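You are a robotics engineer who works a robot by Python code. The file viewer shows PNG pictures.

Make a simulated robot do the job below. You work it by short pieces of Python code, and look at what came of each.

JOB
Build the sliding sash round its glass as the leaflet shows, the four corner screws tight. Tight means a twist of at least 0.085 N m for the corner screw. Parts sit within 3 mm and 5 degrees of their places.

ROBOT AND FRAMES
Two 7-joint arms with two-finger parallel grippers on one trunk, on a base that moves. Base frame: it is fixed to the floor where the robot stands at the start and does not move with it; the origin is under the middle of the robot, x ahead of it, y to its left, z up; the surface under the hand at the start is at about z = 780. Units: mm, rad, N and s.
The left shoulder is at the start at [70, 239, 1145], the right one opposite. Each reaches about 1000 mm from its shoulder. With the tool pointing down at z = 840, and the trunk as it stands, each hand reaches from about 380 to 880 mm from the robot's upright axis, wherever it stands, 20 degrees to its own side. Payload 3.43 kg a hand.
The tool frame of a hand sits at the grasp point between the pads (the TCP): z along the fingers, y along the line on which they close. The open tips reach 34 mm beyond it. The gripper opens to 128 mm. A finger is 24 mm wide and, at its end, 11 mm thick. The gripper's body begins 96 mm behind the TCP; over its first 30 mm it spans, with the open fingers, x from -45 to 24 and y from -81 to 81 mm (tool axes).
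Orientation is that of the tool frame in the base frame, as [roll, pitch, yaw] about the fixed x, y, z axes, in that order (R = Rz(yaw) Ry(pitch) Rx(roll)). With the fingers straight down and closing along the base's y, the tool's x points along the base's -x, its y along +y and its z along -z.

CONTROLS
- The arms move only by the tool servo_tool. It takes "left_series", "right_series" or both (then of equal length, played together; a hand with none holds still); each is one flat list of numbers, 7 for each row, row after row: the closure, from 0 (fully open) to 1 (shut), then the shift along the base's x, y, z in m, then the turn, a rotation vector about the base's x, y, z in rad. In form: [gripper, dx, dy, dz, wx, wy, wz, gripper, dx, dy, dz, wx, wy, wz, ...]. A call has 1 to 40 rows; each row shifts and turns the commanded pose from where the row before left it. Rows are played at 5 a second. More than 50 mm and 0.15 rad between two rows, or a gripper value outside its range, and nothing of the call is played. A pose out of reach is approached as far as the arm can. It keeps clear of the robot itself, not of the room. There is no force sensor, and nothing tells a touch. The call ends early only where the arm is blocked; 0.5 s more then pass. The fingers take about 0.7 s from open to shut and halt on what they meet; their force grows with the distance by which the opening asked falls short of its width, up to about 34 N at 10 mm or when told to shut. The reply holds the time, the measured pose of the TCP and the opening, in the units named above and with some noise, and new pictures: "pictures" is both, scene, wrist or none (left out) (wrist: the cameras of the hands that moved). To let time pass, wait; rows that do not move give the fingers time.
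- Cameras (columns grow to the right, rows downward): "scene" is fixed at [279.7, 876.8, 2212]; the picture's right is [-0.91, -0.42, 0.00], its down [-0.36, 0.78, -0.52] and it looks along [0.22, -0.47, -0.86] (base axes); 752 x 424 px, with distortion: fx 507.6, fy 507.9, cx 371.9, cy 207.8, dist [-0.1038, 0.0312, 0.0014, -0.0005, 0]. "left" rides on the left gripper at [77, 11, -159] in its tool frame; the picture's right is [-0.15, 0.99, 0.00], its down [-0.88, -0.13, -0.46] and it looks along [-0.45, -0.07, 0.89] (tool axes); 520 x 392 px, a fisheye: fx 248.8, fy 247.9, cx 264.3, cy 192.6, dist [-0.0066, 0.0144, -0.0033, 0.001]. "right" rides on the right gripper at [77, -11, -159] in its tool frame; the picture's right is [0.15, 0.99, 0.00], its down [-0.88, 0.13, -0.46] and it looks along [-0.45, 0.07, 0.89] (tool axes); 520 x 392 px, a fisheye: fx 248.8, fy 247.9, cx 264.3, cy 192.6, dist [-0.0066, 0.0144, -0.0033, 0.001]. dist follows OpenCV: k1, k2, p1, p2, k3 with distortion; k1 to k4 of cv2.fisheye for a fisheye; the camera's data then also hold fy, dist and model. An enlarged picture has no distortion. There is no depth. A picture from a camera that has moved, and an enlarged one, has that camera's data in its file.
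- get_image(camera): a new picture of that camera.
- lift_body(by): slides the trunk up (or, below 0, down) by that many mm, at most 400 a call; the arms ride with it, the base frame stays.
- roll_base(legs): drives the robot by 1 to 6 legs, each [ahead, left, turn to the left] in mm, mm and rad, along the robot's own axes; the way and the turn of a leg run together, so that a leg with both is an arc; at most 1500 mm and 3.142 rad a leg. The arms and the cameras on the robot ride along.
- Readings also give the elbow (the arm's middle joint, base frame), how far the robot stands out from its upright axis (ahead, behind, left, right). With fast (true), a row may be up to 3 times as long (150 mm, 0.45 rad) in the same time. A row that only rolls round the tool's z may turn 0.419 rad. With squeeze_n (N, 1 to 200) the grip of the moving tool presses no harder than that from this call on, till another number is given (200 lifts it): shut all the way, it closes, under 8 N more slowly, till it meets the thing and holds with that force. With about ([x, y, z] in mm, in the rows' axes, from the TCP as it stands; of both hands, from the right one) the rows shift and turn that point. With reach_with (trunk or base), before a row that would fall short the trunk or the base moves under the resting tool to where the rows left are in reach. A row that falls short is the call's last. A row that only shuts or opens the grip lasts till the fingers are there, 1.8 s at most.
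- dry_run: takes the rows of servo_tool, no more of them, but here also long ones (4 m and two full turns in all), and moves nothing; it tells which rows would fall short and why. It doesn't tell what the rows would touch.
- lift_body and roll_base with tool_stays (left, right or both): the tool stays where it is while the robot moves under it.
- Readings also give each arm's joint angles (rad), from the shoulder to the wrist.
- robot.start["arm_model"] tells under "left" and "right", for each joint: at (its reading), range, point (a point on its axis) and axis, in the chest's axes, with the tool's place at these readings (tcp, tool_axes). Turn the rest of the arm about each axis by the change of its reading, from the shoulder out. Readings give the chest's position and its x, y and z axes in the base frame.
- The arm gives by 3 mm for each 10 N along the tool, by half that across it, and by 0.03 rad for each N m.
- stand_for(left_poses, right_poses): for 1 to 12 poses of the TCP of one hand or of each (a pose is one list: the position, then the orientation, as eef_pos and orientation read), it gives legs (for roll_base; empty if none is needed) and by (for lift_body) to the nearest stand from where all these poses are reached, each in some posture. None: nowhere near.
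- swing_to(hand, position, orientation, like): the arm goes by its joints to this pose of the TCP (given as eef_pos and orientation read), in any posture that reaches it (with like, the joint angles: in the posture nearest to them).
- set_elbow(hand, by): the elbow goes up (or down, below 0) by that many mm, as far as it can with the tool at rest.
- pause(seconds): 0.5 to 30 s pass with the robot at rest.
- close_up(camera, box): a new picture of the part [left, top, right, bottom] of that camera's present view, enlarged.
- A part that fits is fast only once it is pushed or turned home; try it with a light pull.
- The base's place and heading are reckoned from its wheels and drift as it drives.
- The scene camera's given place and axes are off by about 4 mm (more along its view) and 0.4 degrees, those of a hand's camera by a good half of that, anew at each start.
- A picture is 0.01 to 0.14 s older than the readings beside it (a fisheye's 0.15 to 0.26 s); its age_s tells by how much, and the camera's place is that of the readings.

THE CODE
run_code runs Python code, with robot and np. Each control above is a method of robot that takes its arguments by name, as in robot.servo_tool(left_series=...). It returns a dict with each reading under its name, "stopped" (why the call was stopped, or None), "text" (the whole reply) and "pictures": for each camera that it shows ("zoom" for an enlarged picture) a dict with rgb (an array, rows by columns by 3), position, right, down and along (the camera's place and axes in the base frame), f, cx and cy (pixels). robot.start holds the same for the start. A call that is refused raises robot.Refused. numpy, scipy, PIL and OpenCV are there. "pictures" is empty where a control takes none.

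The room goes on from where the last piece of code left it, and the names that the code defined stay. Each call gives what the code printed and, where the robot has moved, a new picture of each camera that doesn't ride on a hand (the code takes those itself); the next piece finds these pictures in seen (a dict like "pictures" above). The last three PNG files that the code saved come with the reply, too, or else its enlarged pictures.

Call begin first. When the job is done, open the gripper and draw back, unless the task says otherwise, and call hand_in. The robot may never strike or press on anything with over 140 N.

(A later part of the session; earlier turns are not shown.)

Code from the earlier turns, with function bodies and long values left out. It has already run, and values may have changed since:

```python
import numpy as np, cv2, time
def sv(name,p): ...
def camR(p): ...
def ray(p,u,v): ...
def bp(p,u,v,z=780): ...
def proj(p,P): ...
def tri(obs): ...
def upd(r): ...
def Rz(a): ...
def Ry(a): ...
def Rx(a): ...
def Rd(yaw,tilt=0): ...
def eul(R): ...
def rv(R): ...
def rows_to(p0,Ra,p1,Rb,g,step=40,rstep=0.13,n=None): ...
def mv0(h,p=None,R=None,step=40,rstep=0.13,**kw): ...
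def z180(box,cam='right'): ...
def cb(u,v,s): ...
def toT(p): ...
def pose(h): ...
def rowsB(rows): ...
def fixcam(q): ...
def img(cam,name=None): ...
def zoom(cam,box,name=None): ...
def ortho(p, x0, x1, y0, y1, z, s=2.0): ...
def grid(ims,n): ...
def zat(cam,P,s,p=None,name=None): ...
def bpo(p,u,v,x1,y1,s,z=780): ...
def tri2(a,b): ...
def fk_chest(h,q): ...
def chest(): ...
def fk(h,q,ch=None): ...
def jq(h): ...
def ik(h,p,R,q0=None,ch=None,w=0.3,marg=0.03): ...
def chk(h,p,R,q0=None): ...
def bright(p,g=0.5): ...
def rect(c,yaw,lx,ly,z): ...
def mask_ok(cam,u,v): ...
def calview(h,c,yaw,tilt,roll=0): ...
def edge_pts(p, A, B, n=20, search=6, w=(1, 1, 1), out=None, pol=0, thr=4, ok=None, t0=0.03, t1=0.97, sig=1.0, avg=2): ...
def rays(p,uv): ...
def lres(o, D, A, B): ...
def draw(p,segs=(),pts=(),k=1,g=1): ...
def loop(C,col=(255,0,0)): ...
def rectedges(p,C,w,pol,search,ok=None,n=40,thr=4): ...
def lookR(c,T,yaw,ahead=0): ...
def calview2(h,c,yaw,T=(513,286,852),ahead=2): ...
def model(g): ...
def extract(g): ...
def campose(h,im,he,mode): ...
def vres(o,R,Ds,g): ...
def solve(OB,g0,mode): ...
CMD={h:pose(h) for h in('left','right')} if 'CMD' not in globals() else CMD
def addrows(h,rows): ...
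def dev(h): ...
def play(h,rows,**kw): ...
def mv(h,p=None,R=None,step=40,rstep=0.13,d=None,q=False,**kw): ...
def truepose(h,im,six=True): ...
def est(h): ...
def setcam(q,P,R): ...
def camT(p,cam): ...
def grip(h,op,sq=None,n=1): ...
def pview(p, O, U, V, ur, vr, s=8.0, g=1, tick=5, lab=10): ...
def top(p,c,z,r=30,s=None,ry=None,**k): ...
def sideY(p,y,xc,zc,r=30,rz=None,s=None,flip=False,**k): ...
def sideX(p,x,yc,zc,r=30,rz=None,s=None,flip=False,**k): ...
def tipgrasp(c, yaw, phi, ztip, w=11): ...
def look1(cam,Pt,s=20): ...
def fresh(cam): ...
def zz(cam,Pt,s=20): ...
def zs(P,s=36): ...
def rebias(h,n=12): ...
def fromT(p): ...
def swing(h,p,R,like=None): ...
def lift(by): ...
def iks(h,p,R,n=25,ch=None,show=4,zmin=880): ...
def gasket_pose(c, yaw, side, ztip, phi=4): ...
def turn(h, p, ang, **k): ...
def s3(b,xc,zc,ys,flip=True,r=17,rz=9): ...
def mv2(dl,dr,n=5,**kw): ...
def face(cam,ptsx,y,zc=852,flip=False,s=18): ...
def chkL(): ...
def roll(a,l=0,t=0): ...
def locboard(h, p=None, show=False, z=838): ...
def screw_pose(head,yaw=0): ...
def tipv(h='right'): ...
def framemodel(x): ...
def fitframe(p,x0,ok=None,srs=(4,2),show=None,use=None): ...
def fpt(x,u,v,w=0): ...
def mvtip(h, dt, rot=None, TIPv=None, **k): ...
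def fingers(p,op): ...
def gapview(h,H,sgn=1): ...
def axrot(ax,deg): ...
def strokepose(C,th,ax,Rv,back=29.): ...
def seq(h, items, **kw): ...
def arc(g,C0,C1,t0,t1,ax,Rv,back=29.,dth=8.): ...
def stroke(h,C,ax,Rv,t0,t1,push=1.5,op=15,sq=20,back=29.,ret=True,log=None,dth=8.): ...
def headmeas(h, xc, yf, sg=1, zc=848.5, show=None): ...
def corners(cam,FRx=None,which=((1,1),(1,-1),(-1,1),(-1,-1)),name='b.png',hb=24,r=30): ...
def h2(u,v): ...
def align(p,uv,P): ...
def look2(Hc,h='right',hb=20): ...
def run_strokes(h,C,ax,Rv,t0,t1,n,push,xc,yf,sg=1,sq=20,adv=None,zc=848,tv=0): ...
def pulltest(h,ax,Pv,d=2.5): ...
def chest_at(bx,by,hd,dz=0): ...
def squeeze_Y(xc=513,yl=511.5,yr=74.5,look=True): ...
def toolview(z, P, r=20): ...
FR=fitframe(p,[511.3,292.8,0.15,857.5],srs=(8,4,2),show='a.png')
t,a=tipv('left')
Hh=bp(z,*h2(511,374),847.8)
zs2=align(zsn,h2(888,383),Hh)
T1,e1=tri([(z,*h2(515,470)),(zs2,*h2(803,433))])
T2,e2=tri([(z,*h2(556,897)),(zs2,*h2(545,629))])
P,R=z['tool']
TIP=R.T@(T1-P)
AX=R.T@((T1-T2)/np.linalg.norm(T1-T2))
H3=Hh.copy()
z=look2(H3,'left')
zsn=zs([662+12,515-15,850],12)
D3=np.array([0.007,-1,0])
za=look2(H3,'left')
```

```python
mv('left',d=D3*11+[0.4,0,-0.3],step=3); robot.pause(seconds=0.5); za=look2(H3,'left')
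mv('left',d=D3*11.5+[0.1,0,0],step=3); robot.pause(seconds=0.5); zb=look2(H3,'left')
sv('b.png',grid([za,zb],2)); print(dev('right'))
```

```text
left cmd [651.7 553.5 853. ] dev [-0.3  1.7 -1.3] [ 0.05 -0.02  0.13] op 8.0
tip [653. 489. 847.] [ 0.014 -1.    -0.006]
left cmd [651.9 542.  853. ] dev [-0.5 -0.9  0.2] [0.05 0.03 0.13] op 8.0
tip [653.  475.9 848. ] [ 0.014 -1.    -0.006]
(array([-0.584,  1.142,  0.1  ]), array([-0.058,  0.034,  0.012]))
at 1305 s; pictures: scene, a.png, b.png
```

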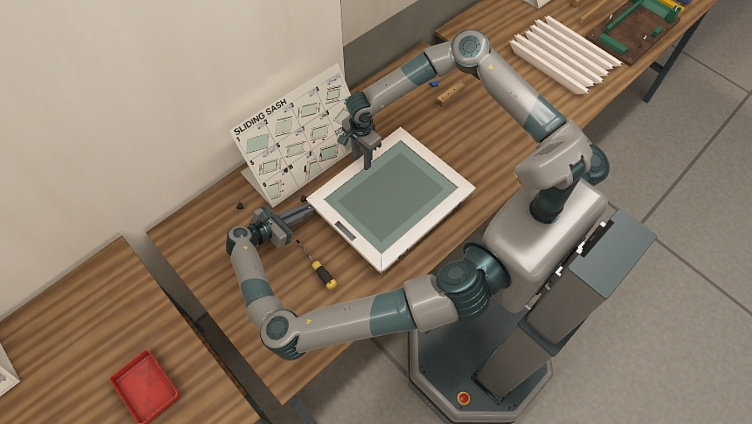

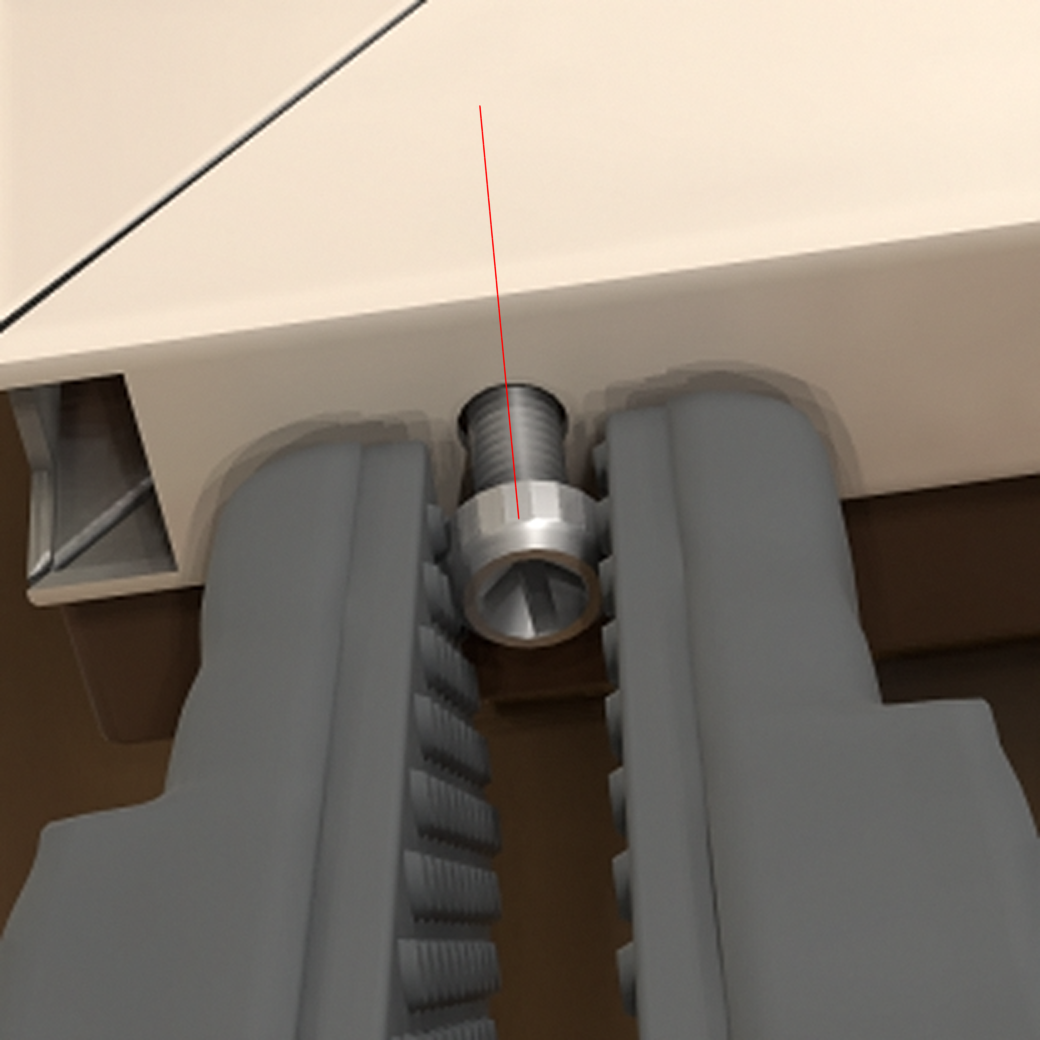

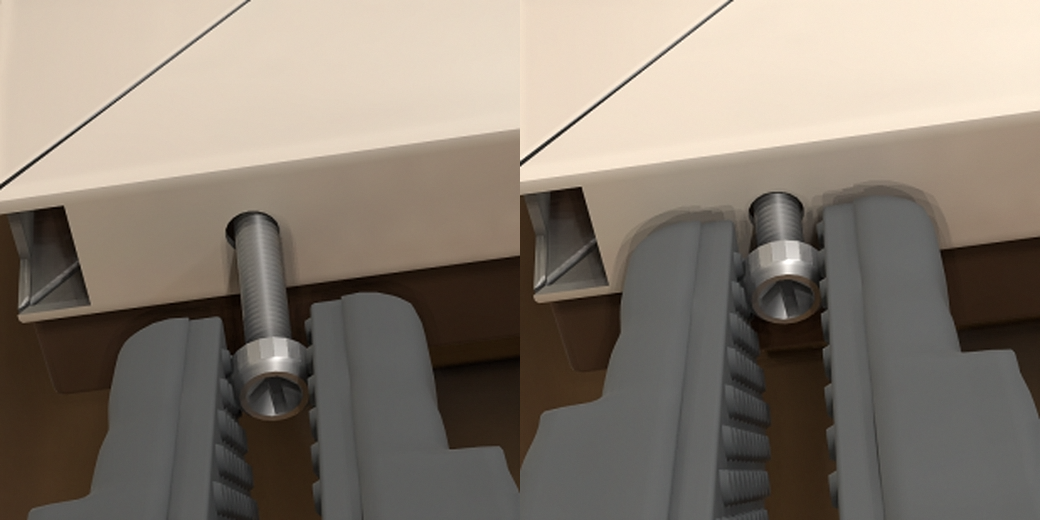

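```python
grip('left',17); mv('left',d=[0,14,8])
RV3=Rd(90.4); AX3=D3/np.linalg.norm(D3)
mv('left',[652.7,548,915],Rd(90,-25)); mv('left',[652.7,525,915],RV3); mv('left',[652.7,523,893],RV3); robot.pause(seconds=0.6)
z=zz('left',[652.7,511,850],26)
sv('b.png',top(z,[652.7,511],848,r=22,s=12,tick=1,lab=5)); print(jq('left'),est('left')[0],z['position']); print(headmeas('left',652.7,502,sg=-1,zc=848))
q=jq('left'); C=np.array([652.7,522,848.])
for th in (15,30,48): print(th,end=' '); q=chk('left',*strokepose(C,th,AX3,RV3),q)
q=jq('left')
for th in (-20,): print(th,end=' '); q=chk('left',*strokepose(C,th,AX3,RV3),q)
```

```text
left opening 17.2
left cmd [651.9 556.  861. ] dev [ 0.4 -1.  -0.9] [-0.12  0.07  0.09] op 17.2
left cmd [652.7 548.  915. ] dev [-1.  -2.3  0.3] [ 0.13 -0.13  0.28] op 17.2
left cmd [652.7 525.  915. ] dev [-0.8 -0.7 -0. ] [ 0.23 -0.2  -0.07] op 17.2
left cmd [652.7 523.  893. ] dev [-0.9 -1.1 -1.8] [ 0.23 -0.09 -0.07] op 17.2
[ 1.614  0.773 -1.682  1.712 -1.56   1.485 -0.641] [652.171 522.325 891.884] [ 643.861  444.843 1052.758]
(np.float64(508.05), np.float64(518.8), np.float64(651.92), 8.5, 'out 10.75')
15 [ 1.564  0.862 -1.684  1.928 -1.852  1.339 -0.467] err 0.0 elbow [ 391.  797. 1142.] wrist [ 584.  522. 1104.]
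30 [ 1.492  0.938 -1.679  2.129 -2.21   1.281 -0.269] err 0.0 elbow [ 366.  819. 1122.] wrist [ 520.  521. 1078.]
48 [ 1.338  0.993 -1.684  2.287 -2.721  1.287 -0.06 ] err 0.0 elbow [ 341.  833. 1084.] wrist [ 456.  521. 1025.]
-20 [ 1.547  0.594 -1.673  1.281 -1.338  1.726 -0.884] err 0.0 elbow [ 462.  706. 1136.] wrist [ 743.  523. 1097.]
at 1310 s; pictures: scene, b.png
```

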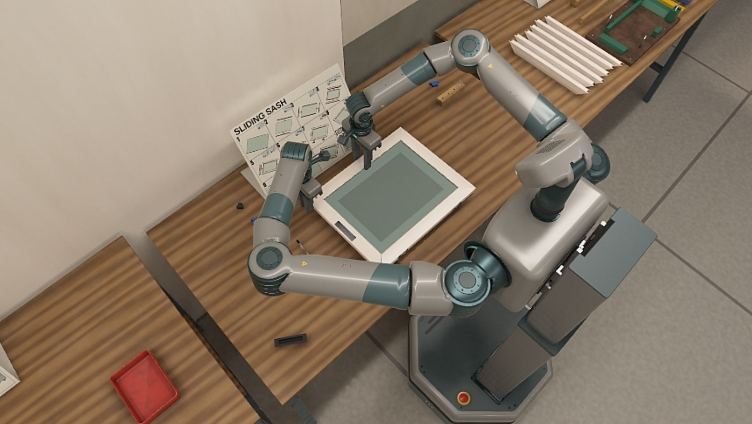

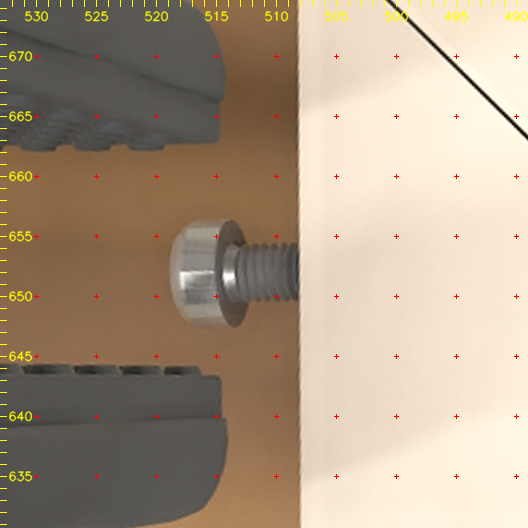

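```python
C=np.array([652.0,523.3,849.0])
mv('left',*strokepose(C,0,AX3,RV3)); grip('left',0,sq=20); mv('left',d=AX3*2.6,step=1); robot.pause(seconds=0.5)
sv('c.png',zz('left',[658,500,850],30))
grip('left',15); robot.pause(seconds=0.5); print(headmeas('left',652.3,505,sg=-1,zc=848))
C[1]-=2.3
C=run_strokes('left',C,AX3,RV3,-20,46,5,1.2,652.3,505,sg=-1,adv=0.25)
sv('b.png',zz('left',[658,500,850],30)); print(dev('right'))
```

```text
left cmd [652.  523.3 878. ] dev [ 0.7 -1.6 -0.9] [ 0.23 -0.09 -0.07] op 17.2
left opening 8.2
left cmd [652.  520.7 878. ] dev [0.2 0.5 0. ] [ 0.17  0.09 -0.07] op 8.2
left opening 14.9
(np.float64(508.35), np.float64(517.7), np.float64(652.07), 8.8, 'out 9.35')
0 op 7.7 [ 1.6 -0.2 -0.3] [-0.12  0.01  0.28] [507.45, 514.85, 652.52, 8.9, 'out 7.40'] C [652. 521. 849.] [ 0.8 -1.5 -1.1]
1 op 7.9 [ 0.3  0.9 -0.1] [-0.17 -0.22  0.33] [508.55, 515.45, 651.52, 8.9, 'out 6.90'] C [652.  520.8 849. ] [-1.   0.2  0.1]
2 op 7.9 [ 0.4 -0.3 -1.1] [ 0.12 -0.27  0.16] [507.1, 513.7, 651.42, 8.8, 'out 6.60'] C [652.  520.5 849. ] [-0.8 -1.8 -0.3]
3 op 8.0 [ 0.  -1.5 -0.5] [ 0.06 -0.21  0.1 ] [508.35, 514.55, 652.32, 8.9, 'out 6.20'] C [652.  520.3 849. ] [ 0.  -0.7 -0.9]
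4 op 7.9 [-0.4 -1.7  0.9] [ 0.12 -0.27  0.1 ] [507.9, 513.9, 651.65, 8.8, 'out 6.00'] C [652. 520. 849.] [-1.1 -2.4  0.3]
(array([-1.883,  1.166, -0.6  ]), array([-0.229,  0.032,  0.127]))
at 1354 s; pictures: scene, c.png, a.png, b.png
```

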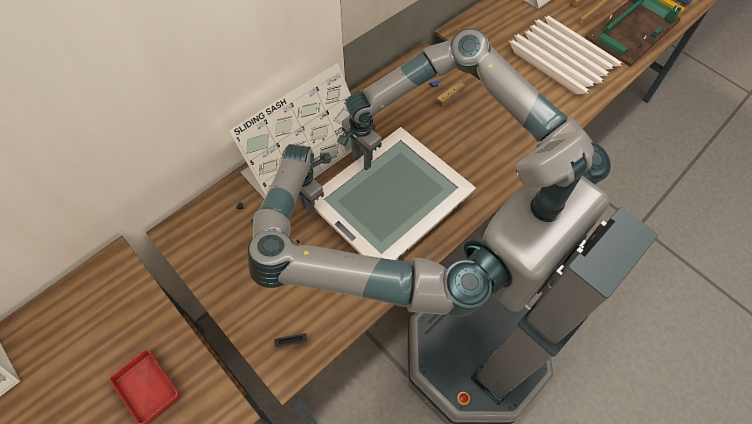

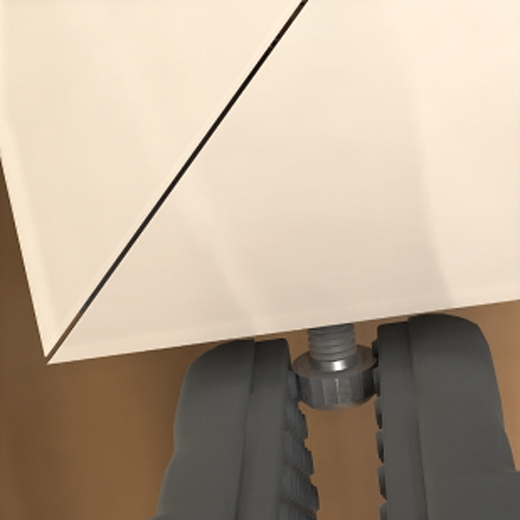

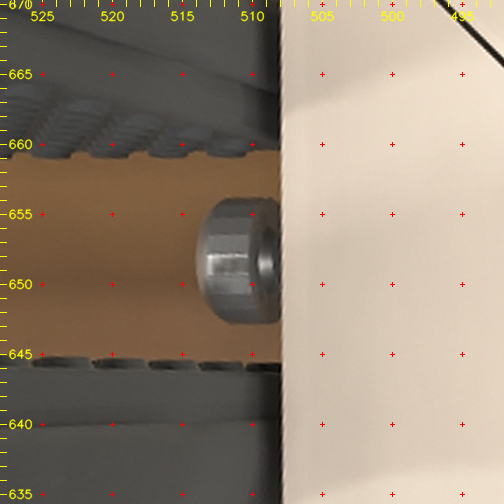

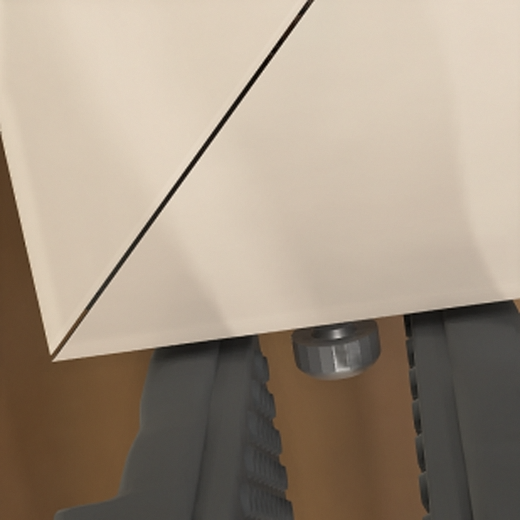

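```python
C=run_strokes('left',C,AX3,RV3,-20,46,9,0.0,652.3,505,sg=-1,adv=0.12)
sv('b.png',zz('left',[658,500,850],30)); print(dev('right'))
```

```text
0 op 8.1 [ 0.1 -2.   0.1] [0.06 0.02 0.28] [508.15, 514.0, 652.1, 8.8, 'out 5.85'] C [652.  519.8 849. ] [-1.  -2.   0.3]
1 op 8.0 [ 0.1 -1.8  0.4] [ 0.   -0.21  0.22] [508.85, 514.4, 652.15, 8.8, 'out 5.55'] C [652.  519.6 849. ] [-0.2 -0.1 -0.9]
2 op 7.9 [-0.6 -2.7  0.8] [-0.12  0.07 -0.01] [507.85, 513.1, 652.05, 8.8, 'out 5.25'] C [652.  519.5 849. ] [-0.4 -2.5 -0.2]
3 op 8.0 [-1.2 -2.   0.3] [-0.23 -0.27 -0.07] [509.5, 514.6, 652.17, 8.7, 'out 5.10'] C [652.  519.4 849. ] [-0.  -0.8  0.4]
4 op 7.8 [-1.5 -2.3  0.2] [ 0.06 -0.21  0.1 ] [507.0, 511.8, 651.35, 8.7, 'out 4.80'] C [652.  519.3 849. ] [-1.6 -3.6  0.3]
5 op 7.7 [-0.6 -2.8  0.5] [-0.06  0.07  0.28] [509.15, 514.05, 651.47, 8.7, 'out 4.90'] C [652.  519.2 849. ] [-1.1 -1.8  1.1]
6 op 7.9 [-0.6 -2.2  1.7] [-0.11 -0.16  0.1 ] [509.1, 513.55, 652.02, 8.7, 'out 4.45'] C [652. 519. 849.] [-0.1 -1.4  0.5]
7 op 7.9 [-1.8 -3.2  1.1] [-0.29 -0.04 -0.18] [507.85, 512.75, 652.32, 8.8, 'out 4.90'] C [652.  518.9 849. ] [-0.4 -2.6  1.7]
8 op 7.9 [-0.8 -2.7 -0.4] [ 0.   -0.27  0.05] [508.7, 513.45, 652.4, 8.8, 'out 4.75'] C [652.  518.8 849. ] [-0.2 -2.3  1. ]
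(array([-1.883,  1.166, -0.6  ]), array([-0.115,  0.09 ,  0.012]))
at 1422 s; pictures: scene, a.png, b.png
```

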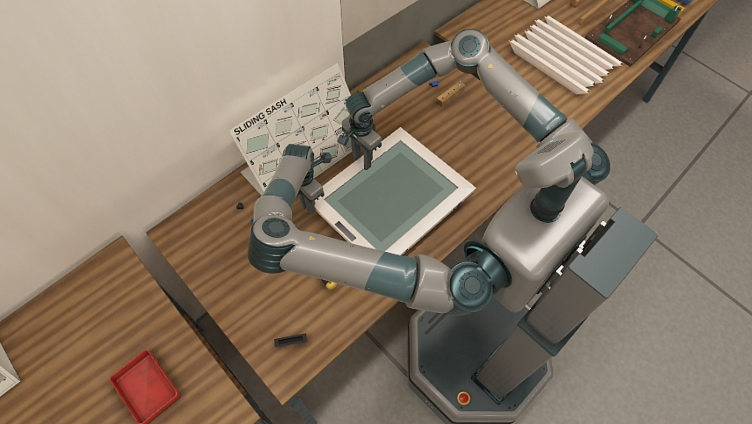

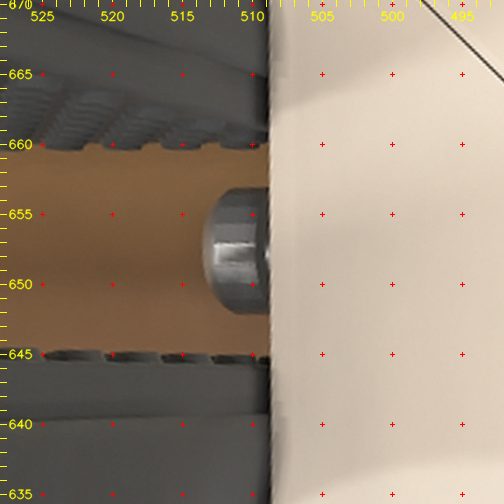

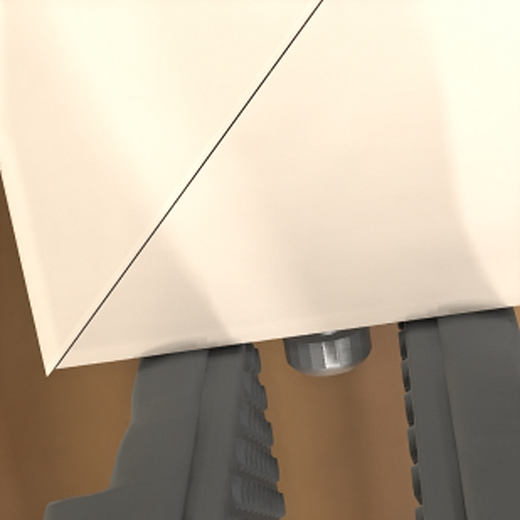

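```python
C=np.array([652.3,519.6,848.0]); mv('left',*strokepose(C,0,AX3,RV3))
C=run_strokes('left',C,AX3,RV3,-20,46,5,0.0,652.3,505,sg=-1,adv=0.0)
sv('b.png',zz('left',[658,500,850],30)); print(dev('right'))
```

```text
left cmd [652.3 519.6 877. ] dev [-0.6 -3.2  2. ] [ 0.06 -0.09 -0.13] op 15.0
0 op 7.7 [ 0.1 -3.2  1.5] [-0.11 -0.1  -0.01] [508.5, 512.3, 650.12, 8.7, 'out 3.80'] C [652.3 519.6 848. ] [-2.4 -2.5  1.6]
1 op 8.0 [-1.  -2.1  1.5] [ 0.11  0.07 -0.01] [508.55, 512.55, 651.92, 8.7, 'out 4.00'] C [652.3 519.6 848. ] [-1.3 -2.9 -0.3]
2 op 8.0 [-0.8 -3.4  0.8] [-0.06 -0.1   0.05] [507.0, 510.95, 651.7, 8.7, 'out 3.95'] C [652.3 519.6 848. ] [-1.1 -3.6  0.4]
3 op 8.0 [-2.3 -1.7  1.4] [-0.17 -0.04 -0.07] [507.0, 510.65, 653.07, 8.7, 'out 3.65'] C [652.3 519.6 848. ] [ 0.  -3.8  1.5]
4 op 8.3 [-2.3 -3.5  2.3] [-0.17 -0.16 -0.01] [508.3, 511.7, 651.8, 8.8, 'out 3.40'] C [652.3 519.6 848. ] [-0.9 -2.9  2.7]
(array([-2.032,  0.999, -0.5  ]), array([-0.173,  0.147,  0.127]))
at 1460 s; pictures: scene, a.png, b.png
```

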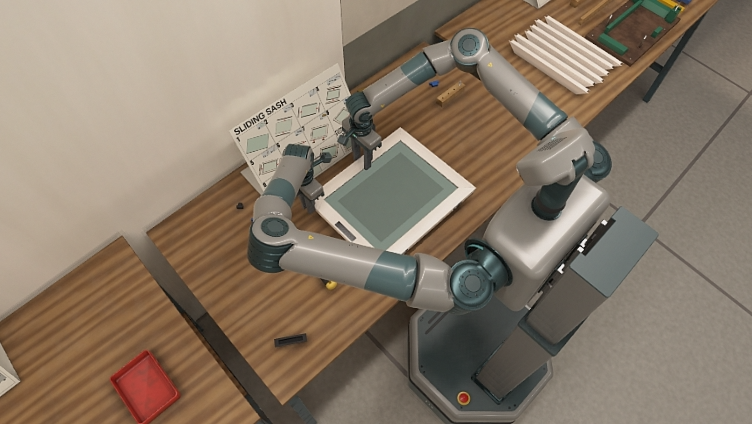

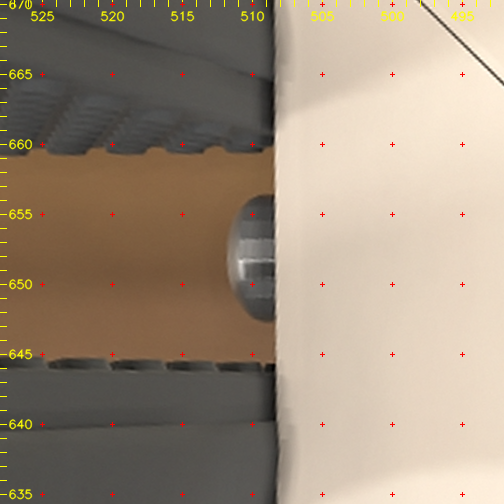

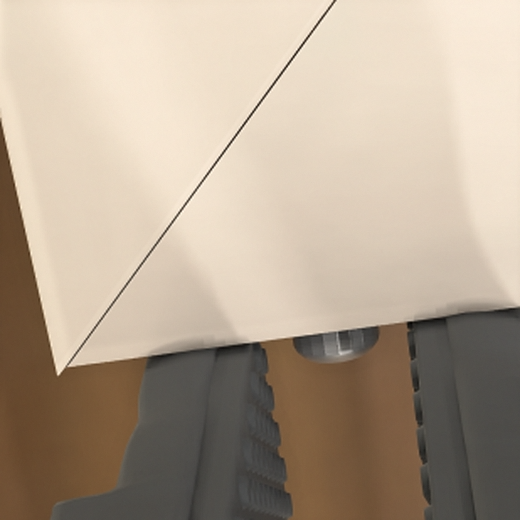

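```python
mv('left',d=[0,6,0]); mv('left',d=[0,5,60]); rebias('left',2)
mv('left',[540,560,1040],Rd(50))
grip('right',58); mv('right',d=[0,0,50]); mv('right',[600,280,1040],Rd(-40)); mv('right',[540,280,1080],Rd(0)); robot.pause(seconds=0.6)
p=img('right'); FR=fitframe(p,FR,srs=(6,3,2))
corners('right')
```

```text
left cmd [652.3 525.6 877. ] dev [-1.6 -3.6  2.2] [-0.23 -0.09  0.05] op 15.3
left cmd [652.3 530.6 937. ] dev [-2.  -4.8  1.3] [-0.11 -0.09  0.05] op 15.3
rebias left [-1.783 -4.188  1.75 ] [-0.171 -0.093  0.046] 2
left cmd [ 540.  560. 1040.] dev [0.1 1.7 0. ] [ 0.14 -0.46 -0.06] op 15.3
right opening 57.4
right cmd [661.5 280.  938.3] dev [-1.2  1.3 -1.1] [ 0.   -0.09  0.07] op 57.4
right cmd [ 600.  280. 1040.] dev [-0.8 -0.3  0.4] [ 0.08  0.15 -0.08] op 57.4
right cmd [ 540.  280. 1080.] dev [-1.2  1.2 -0.9] [ 0.21 -0.23 -0.15] op 57.4
frame [510.37 294.35   0.42 857.  ] [(1, 0, 14), (1, 1, 25), (1, 2, 12), (1, 3, 21)] 0.08
at 1470 s; pictures: scene, b.png
```

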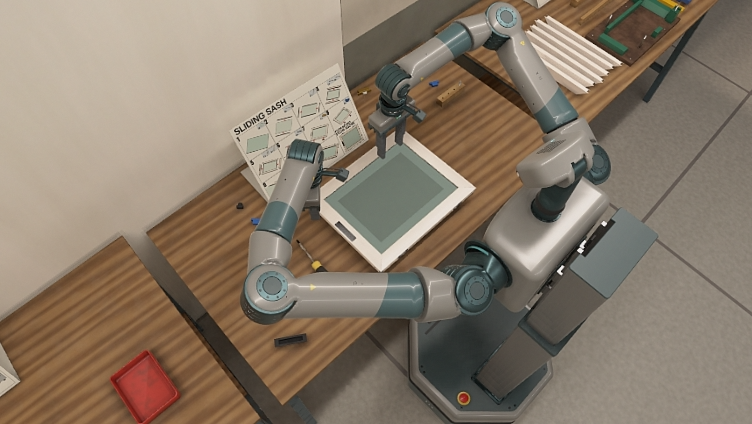

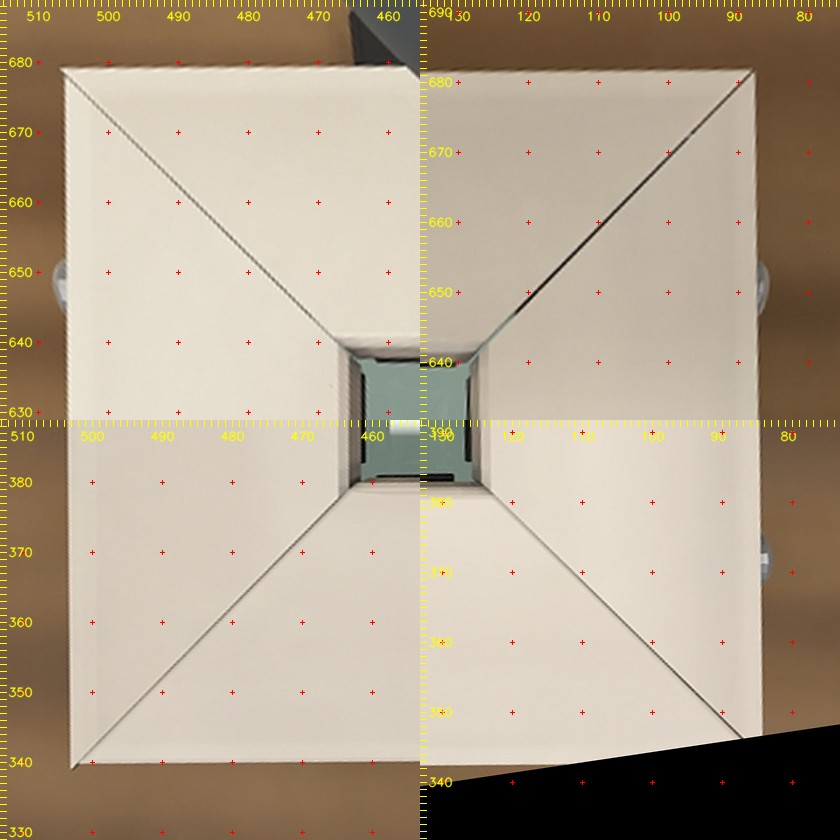

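```python
mv('right',[450,0,1020],Rd(-30)); mv('left',[520,420,1020],Rd(45))
grip('left',20,sq=20)
roll(0,0,np.radians(-44))
CMD['left']=pose('left'); CMD['right']=pose('right'); print(CMD['left'][0],CMD['right'][0])
P4=np.array([694,-269,821.6]); p,R=screw_pose(P4,-10)
mv('left',[640,-150,980],Rd(-10,15)); mv('left',p+[0,0,70],R); mv('left',p+[0,0,20],R); robot.pause(seconds=0.6)
z=zz('left',P4,28); sv('a.png',toolview(z,[0,0,824])); print(jq('left'),est('left')[0])
```

```text
right cmd [ 450.    0. 1020.] dev [ 0.3 -0.6  0.9] [ 0.24  0.12 -0.  ] op 57.4
left cmd [ 520.  420. 1020.] dev [ 1.8  0.1 -0.7] [ 0.02 -0.23  0.07] op 15.3
left opening 20.0
left dev [ 0.34 -1.26 -1.5 ] [-0.09 -0.23  0.17]
right dev [-2.55  0.96  0.6 ] [ 0.19 -0.04  0.06]
base [ 27.7 247.    0. ] -44.63
[ 498.017   15.092 1018.5  ] [ 147.013 -227.884 1020.6  ]
left cmd [ 640. -150.  980.] dev [-0.6  1.4  1.6] [0.12 0.2  0.08] op 20.0
left cmd [ 685.1 -267.4  920.5] dev [1.1 1.5 0.5] [0.21 0.39 0.23] op 20.0
left cmd [ 685.1 -267.4  870.5] dev [ 0.2  0.5 -0.2] [0.04 0.07 0.18] op 20.0
[ 1.686  0.105 -2.032  0.991 -1.674  1.229 -1.581] [ 685.22  -267.145  870.368]
at 1482 s; pictures: scene, a.png
```

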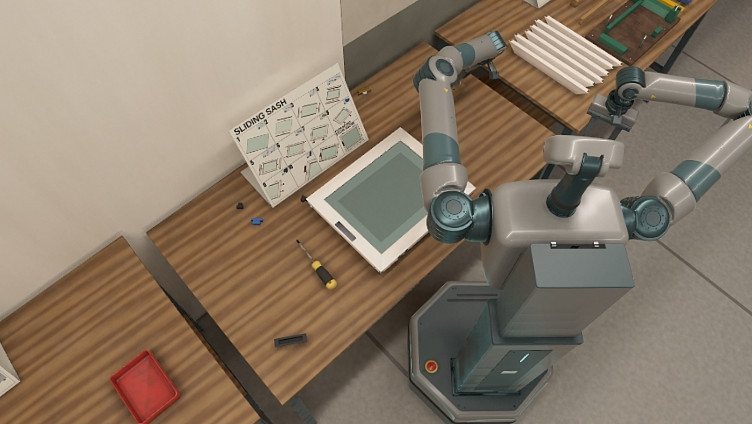

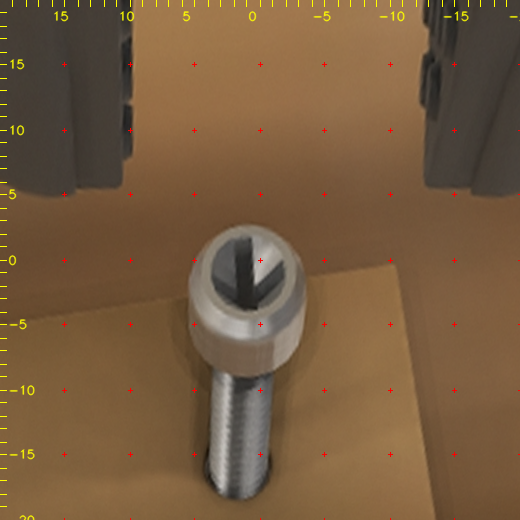

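```python
mv('left',d=[0.25,1.4,-12]); robot.pause(seconds=0.6)
z=zz('left',P4,24); sv('a.png',toolview(z,[0,0,824])); print(est('left')[0])
```

```text
left cmd [ 685.3 -266.   858.5] dev [ 0.   0.3 -0.9] [0.04 0.07 0.18] op 20.0
[ 685.352 -265.864  857.934]
at 1483 s; pictures: scene, a.png
```

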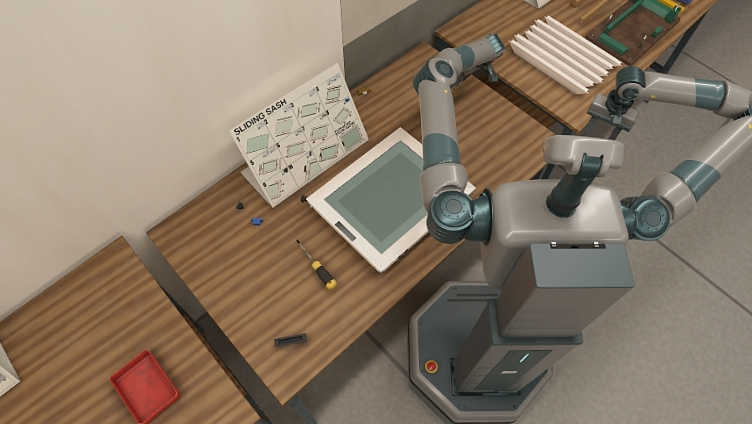

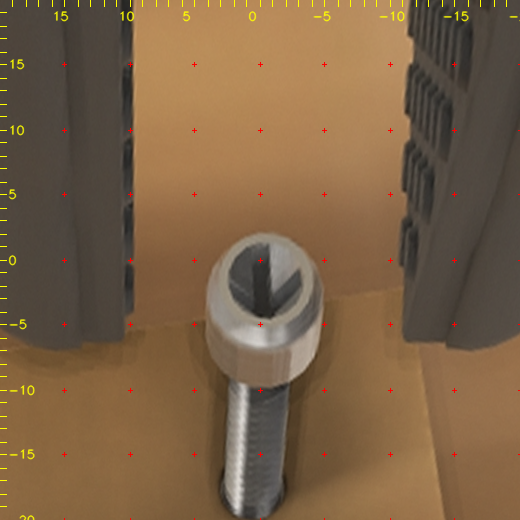

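```python
mv('left',d=[-0.5,0.1,-7.3]); robot.pause(seconds=0.5)
grip('left',0,sq=20); robot.pause(seconds=0.5); z1=zz('left',P4,24)
mv('left',d=[0,0,25],step=10); mv('left',d=[0,0,35]); robot.pause(seconds=0.5)
TIP=np.array([21.1,-0.9,62.2]); AX=np.array([0.389,-0.006,0.921])
t,a=tipv('left'); z2=zz('left',t-a*15,24)
sv('c.png',grid([z1,draw(z2,[(t,t-a*35)])],2))
mv('left',[600,-120,1020],Rd(-10,10)); mv('left',[500,16,1060],Rd(0))
roll(0,0,np.radians(44))
roll(-225)
CMD['left']=pose('left'); CMD['right']=pose('right'); print(CMD['left'][0],CMD['right'][0])
mv('left',[330,600,1040],Rd(70))
mv('right',[470,260,1080],Rd(0)); robot.pause(seconds=0.6)
p=img('right'); FR=fitframe(p,FR,srs=(8,4,2),show='a.png')
corners('right')
```

```text
left cmd [ 684.8 -265.9  851.2] dev [-0.9  0.8  0.2] [0.04 0.07 0.18] op 20.0
left opening 8.0
left cmd [ 684.8 -265.9  876.2] dev [0.2 0.6 0.8] [-0.05 -0.09  0.15] op 8.0
left cmd [ 684.8 -265.9  911.2] dev [-0.5  0.2  1.2] [0.15 0.05 0.12] op 8.0
left cmd [ 600. -120. 1020.] dev [-1.3  0.3  0.7] [-0.14  0.06 -0.14] op 8.0
left cmd [ 500.   16. 1060.] dev [ 0.2 -0.  -0.7] [ 0.21 -0.06 -0.21] op 8.0
left dev [3.59 0.94 1.5 ] [ 0.02  0.19 -0.37]
right dev [ 3.43 -0.25 -1.4 ] [-0.08  0.11 -0.06]
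base [ 23.4 247.9   0. ] 0.63
left dev [1.37 4.01 0.7 ] [ 0.19  0.19 -0.2 ]
right dev [ 2.15  3.44 -1.8 ] [0.03 0.05 0.11]
base [-198.8  243.     0. ] 0.46
[ 299.625  418.379 1060.7  ] [ 223.935   -4.371 1018.8  ]
left cmd [ 330.  600. 1040.] dev [-0.7  0.8 -0.4] [-0.18  0.16 -0.01] op 8.0
right cmd [ 470.  260. 1080.] dev [-0.3  1.7  0.8] [-0.21  0.11 -0.03] op 57.4
frame [510.35 296.27   0.48 858.25] [(1, 1, 19), (1, 2, 40), (1, 3, 12)] 0.06
at 1502 s; pictures: scene, c.png, a.png, b.png
```

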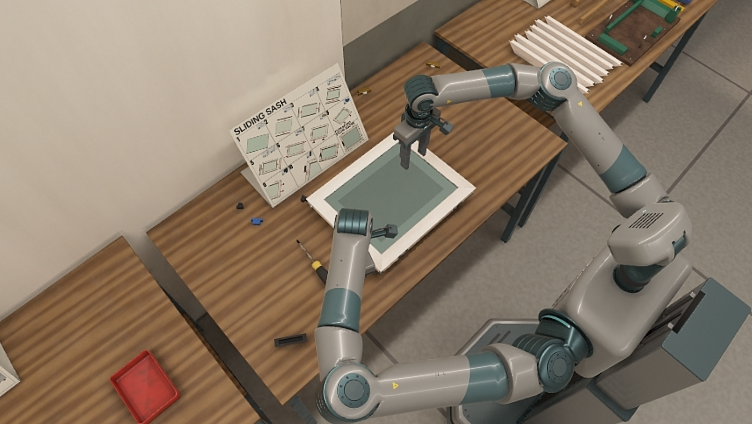

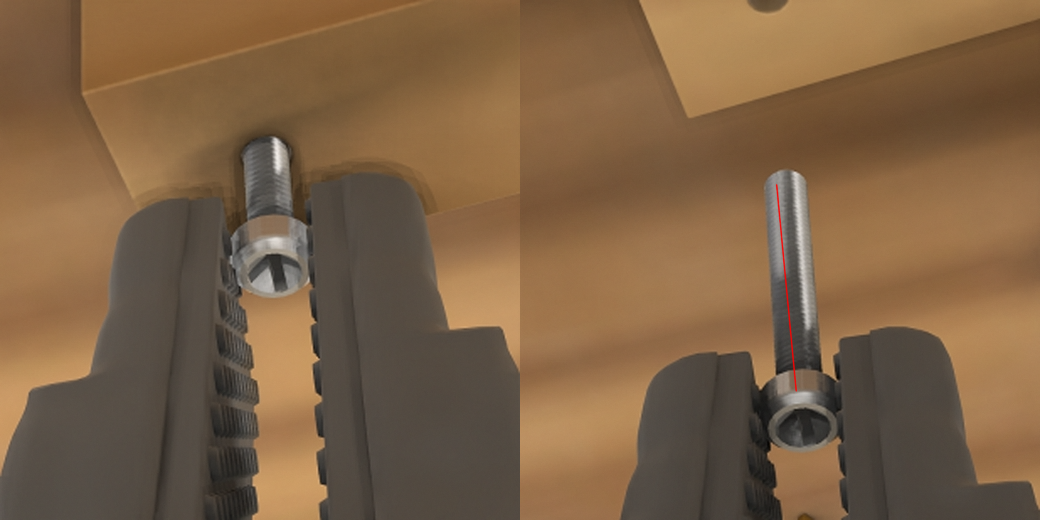

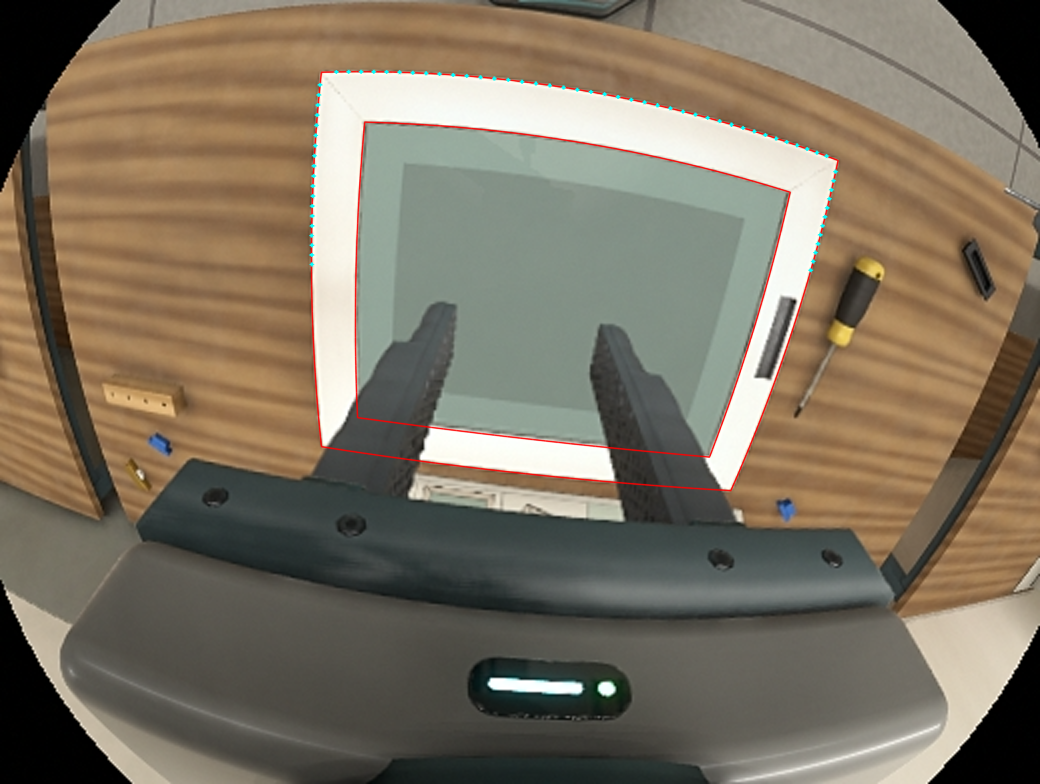

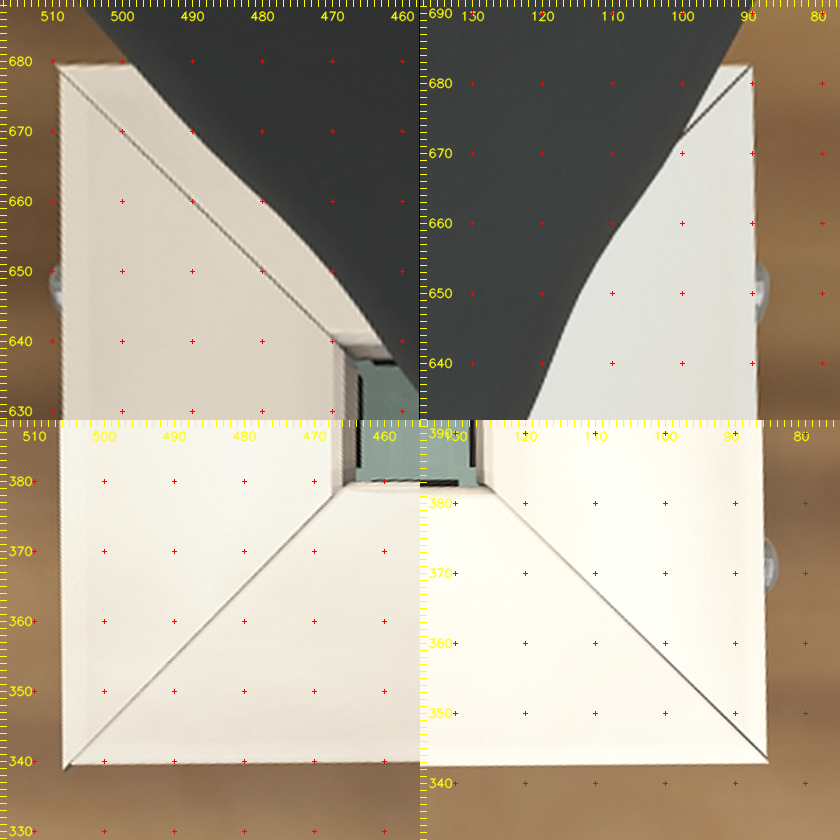

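```python
RH=Rd(-89.55); grip('right',56)
mv('right',[380,280,980],Rd(-50)); mv('right',[361,280,930],RH); mv('right',[361,280,898],RH); robot.pause(seconds=0.6)
z=zz('right',[361,290,857],50)
sv('a.png',top(z,[361,290],857,r=40,s=9,tick=1)); print(est('right')[0],z['position'],jq('right'))
```

```text
right opening 55.3
right cmd [380. 280. 980.] dev [-0.3  0.7  1.3] [-0.29 -0.2   0.06] op 55.3
right cmd [361. 280. 930.] dev [-0.3 -1.7  0.2] [-0.17  0.03 -0.15] op 55.3
right cmd [361. 280. 898.] dev [-1.3 -2.7  0.4] [-0.17  0.03 -0.04] op 55.3
[360.184 278.314 898.248] [ 349.215  356.269 1054.472] [ 1.89   0.154 -2.016  1.714 -1.293  1.154 -0.14 ]
at 1508 s; pictures: scene, a.png
```

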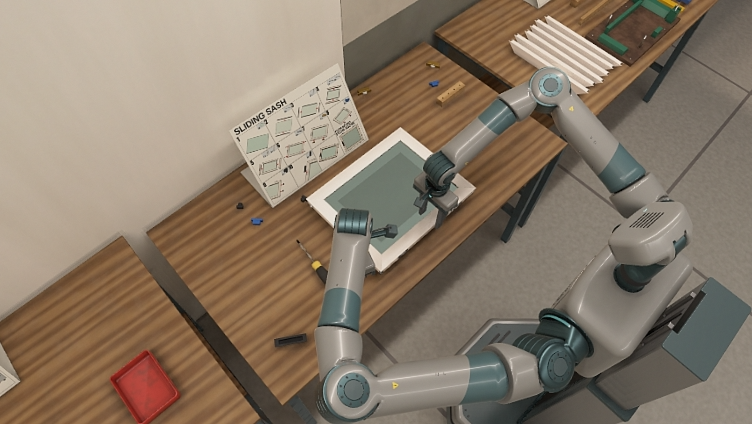

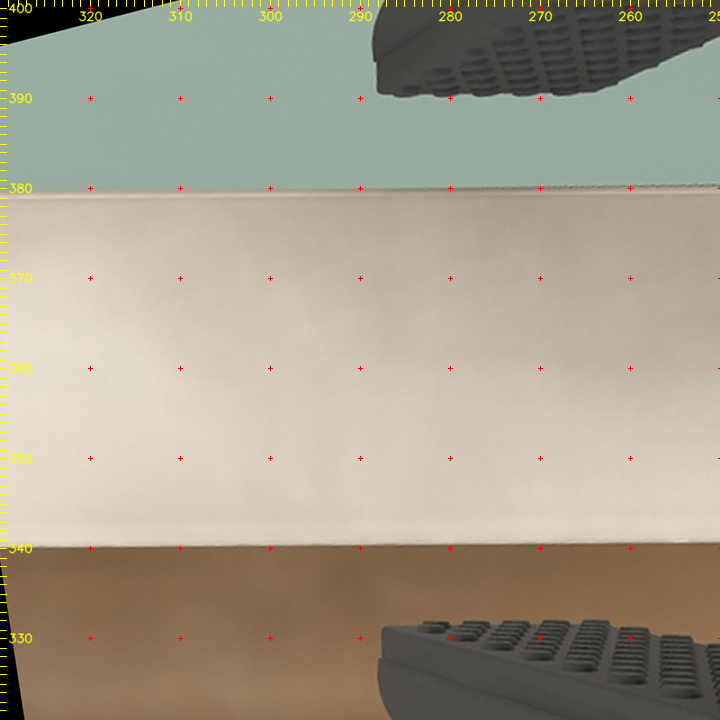

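```python
mv('right',[360.4,280,888],RH); grip('right',0,sq=20); print(dev('right'))
TIP=np.array([21.0,0.0,62.0]); AX=np.array([0.395,0.003,0.919])
H4=np.array([366.0,505.5,848.0]); R4=Rd(90.5,-66.7); print(R4@AX)
pp=H4+[0,11,0]-R4@TIP
q=chk('left',[360,620,950],Rd(90,-30)); q=chk('left',pp,R4,q)
mv('left',[350,600,980],Rd(90,0)); mv('left',[362,620,930],Rd(90,-30)); mv('left',pp+[0,15,15],R4); mv('left',pp,R4); robot.pause(seconds=0.6)
t,a=tipv('left'); z=zz('left',H4+[0,15,0],26)
S0=img('scene'); zsn=zs([360+12,520-15,850],12)
sv('a.png',draw(z,[(t,t-a*35)],k=2)); sv('b.png',draw(zsn,k=2)); print(t,a,jq('left'))
```

```text
right cmd [360.4 280.  888. ] dev [ 1.5 -0.7  0.9] [-0.17  0.03 -0.04] op 55.3
right opening 39.5
(array([ 0.164, -0.866,  0.2  ]), array([-0.115,  0.033, -0.038]))
[ 0.006 -1.    -0.001]
[ 1.868  1.179 -1.946  1.722 -0.993  1.224 -1.176] err 0.0 elbow [  52.  873. 1189.] wrist [ 360.  738. 1154.]
[ 1.306  1.146 -1.74   1.453 -0.337  1.121 -1.859] err 0.0 elbow [  63.  865. 1086.] wrist [364. 799. 947.]
left cmd [350. 600. 980.] dev [-0.6  1.5 -1. ] [ 0.23  0.03 -0.18] op 8.0
left cmd [362. 620. 930.] dev [-1.4  1.1 -0.3] [-0.14 -0.13  0.  ] op 7.9
left cmd [365.4 596.7 868.2] dev [-0.3 -1.1 -0.5] [-0.22  0.08  0.1 ] op 7.9
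left cmd [365.4 581.7 853.2] dev [-0.1 -0.2  0.5] [-0.34  0.08 -0.01] op 7.9
[365.893 516.327 848.575] [ 0.006 -1.     0.004] [ 1.297  1.155 -1.737  1.47  -0.335  1.11  -1.868]
at 1516 s; pictures: scene, a.png, b.png
```

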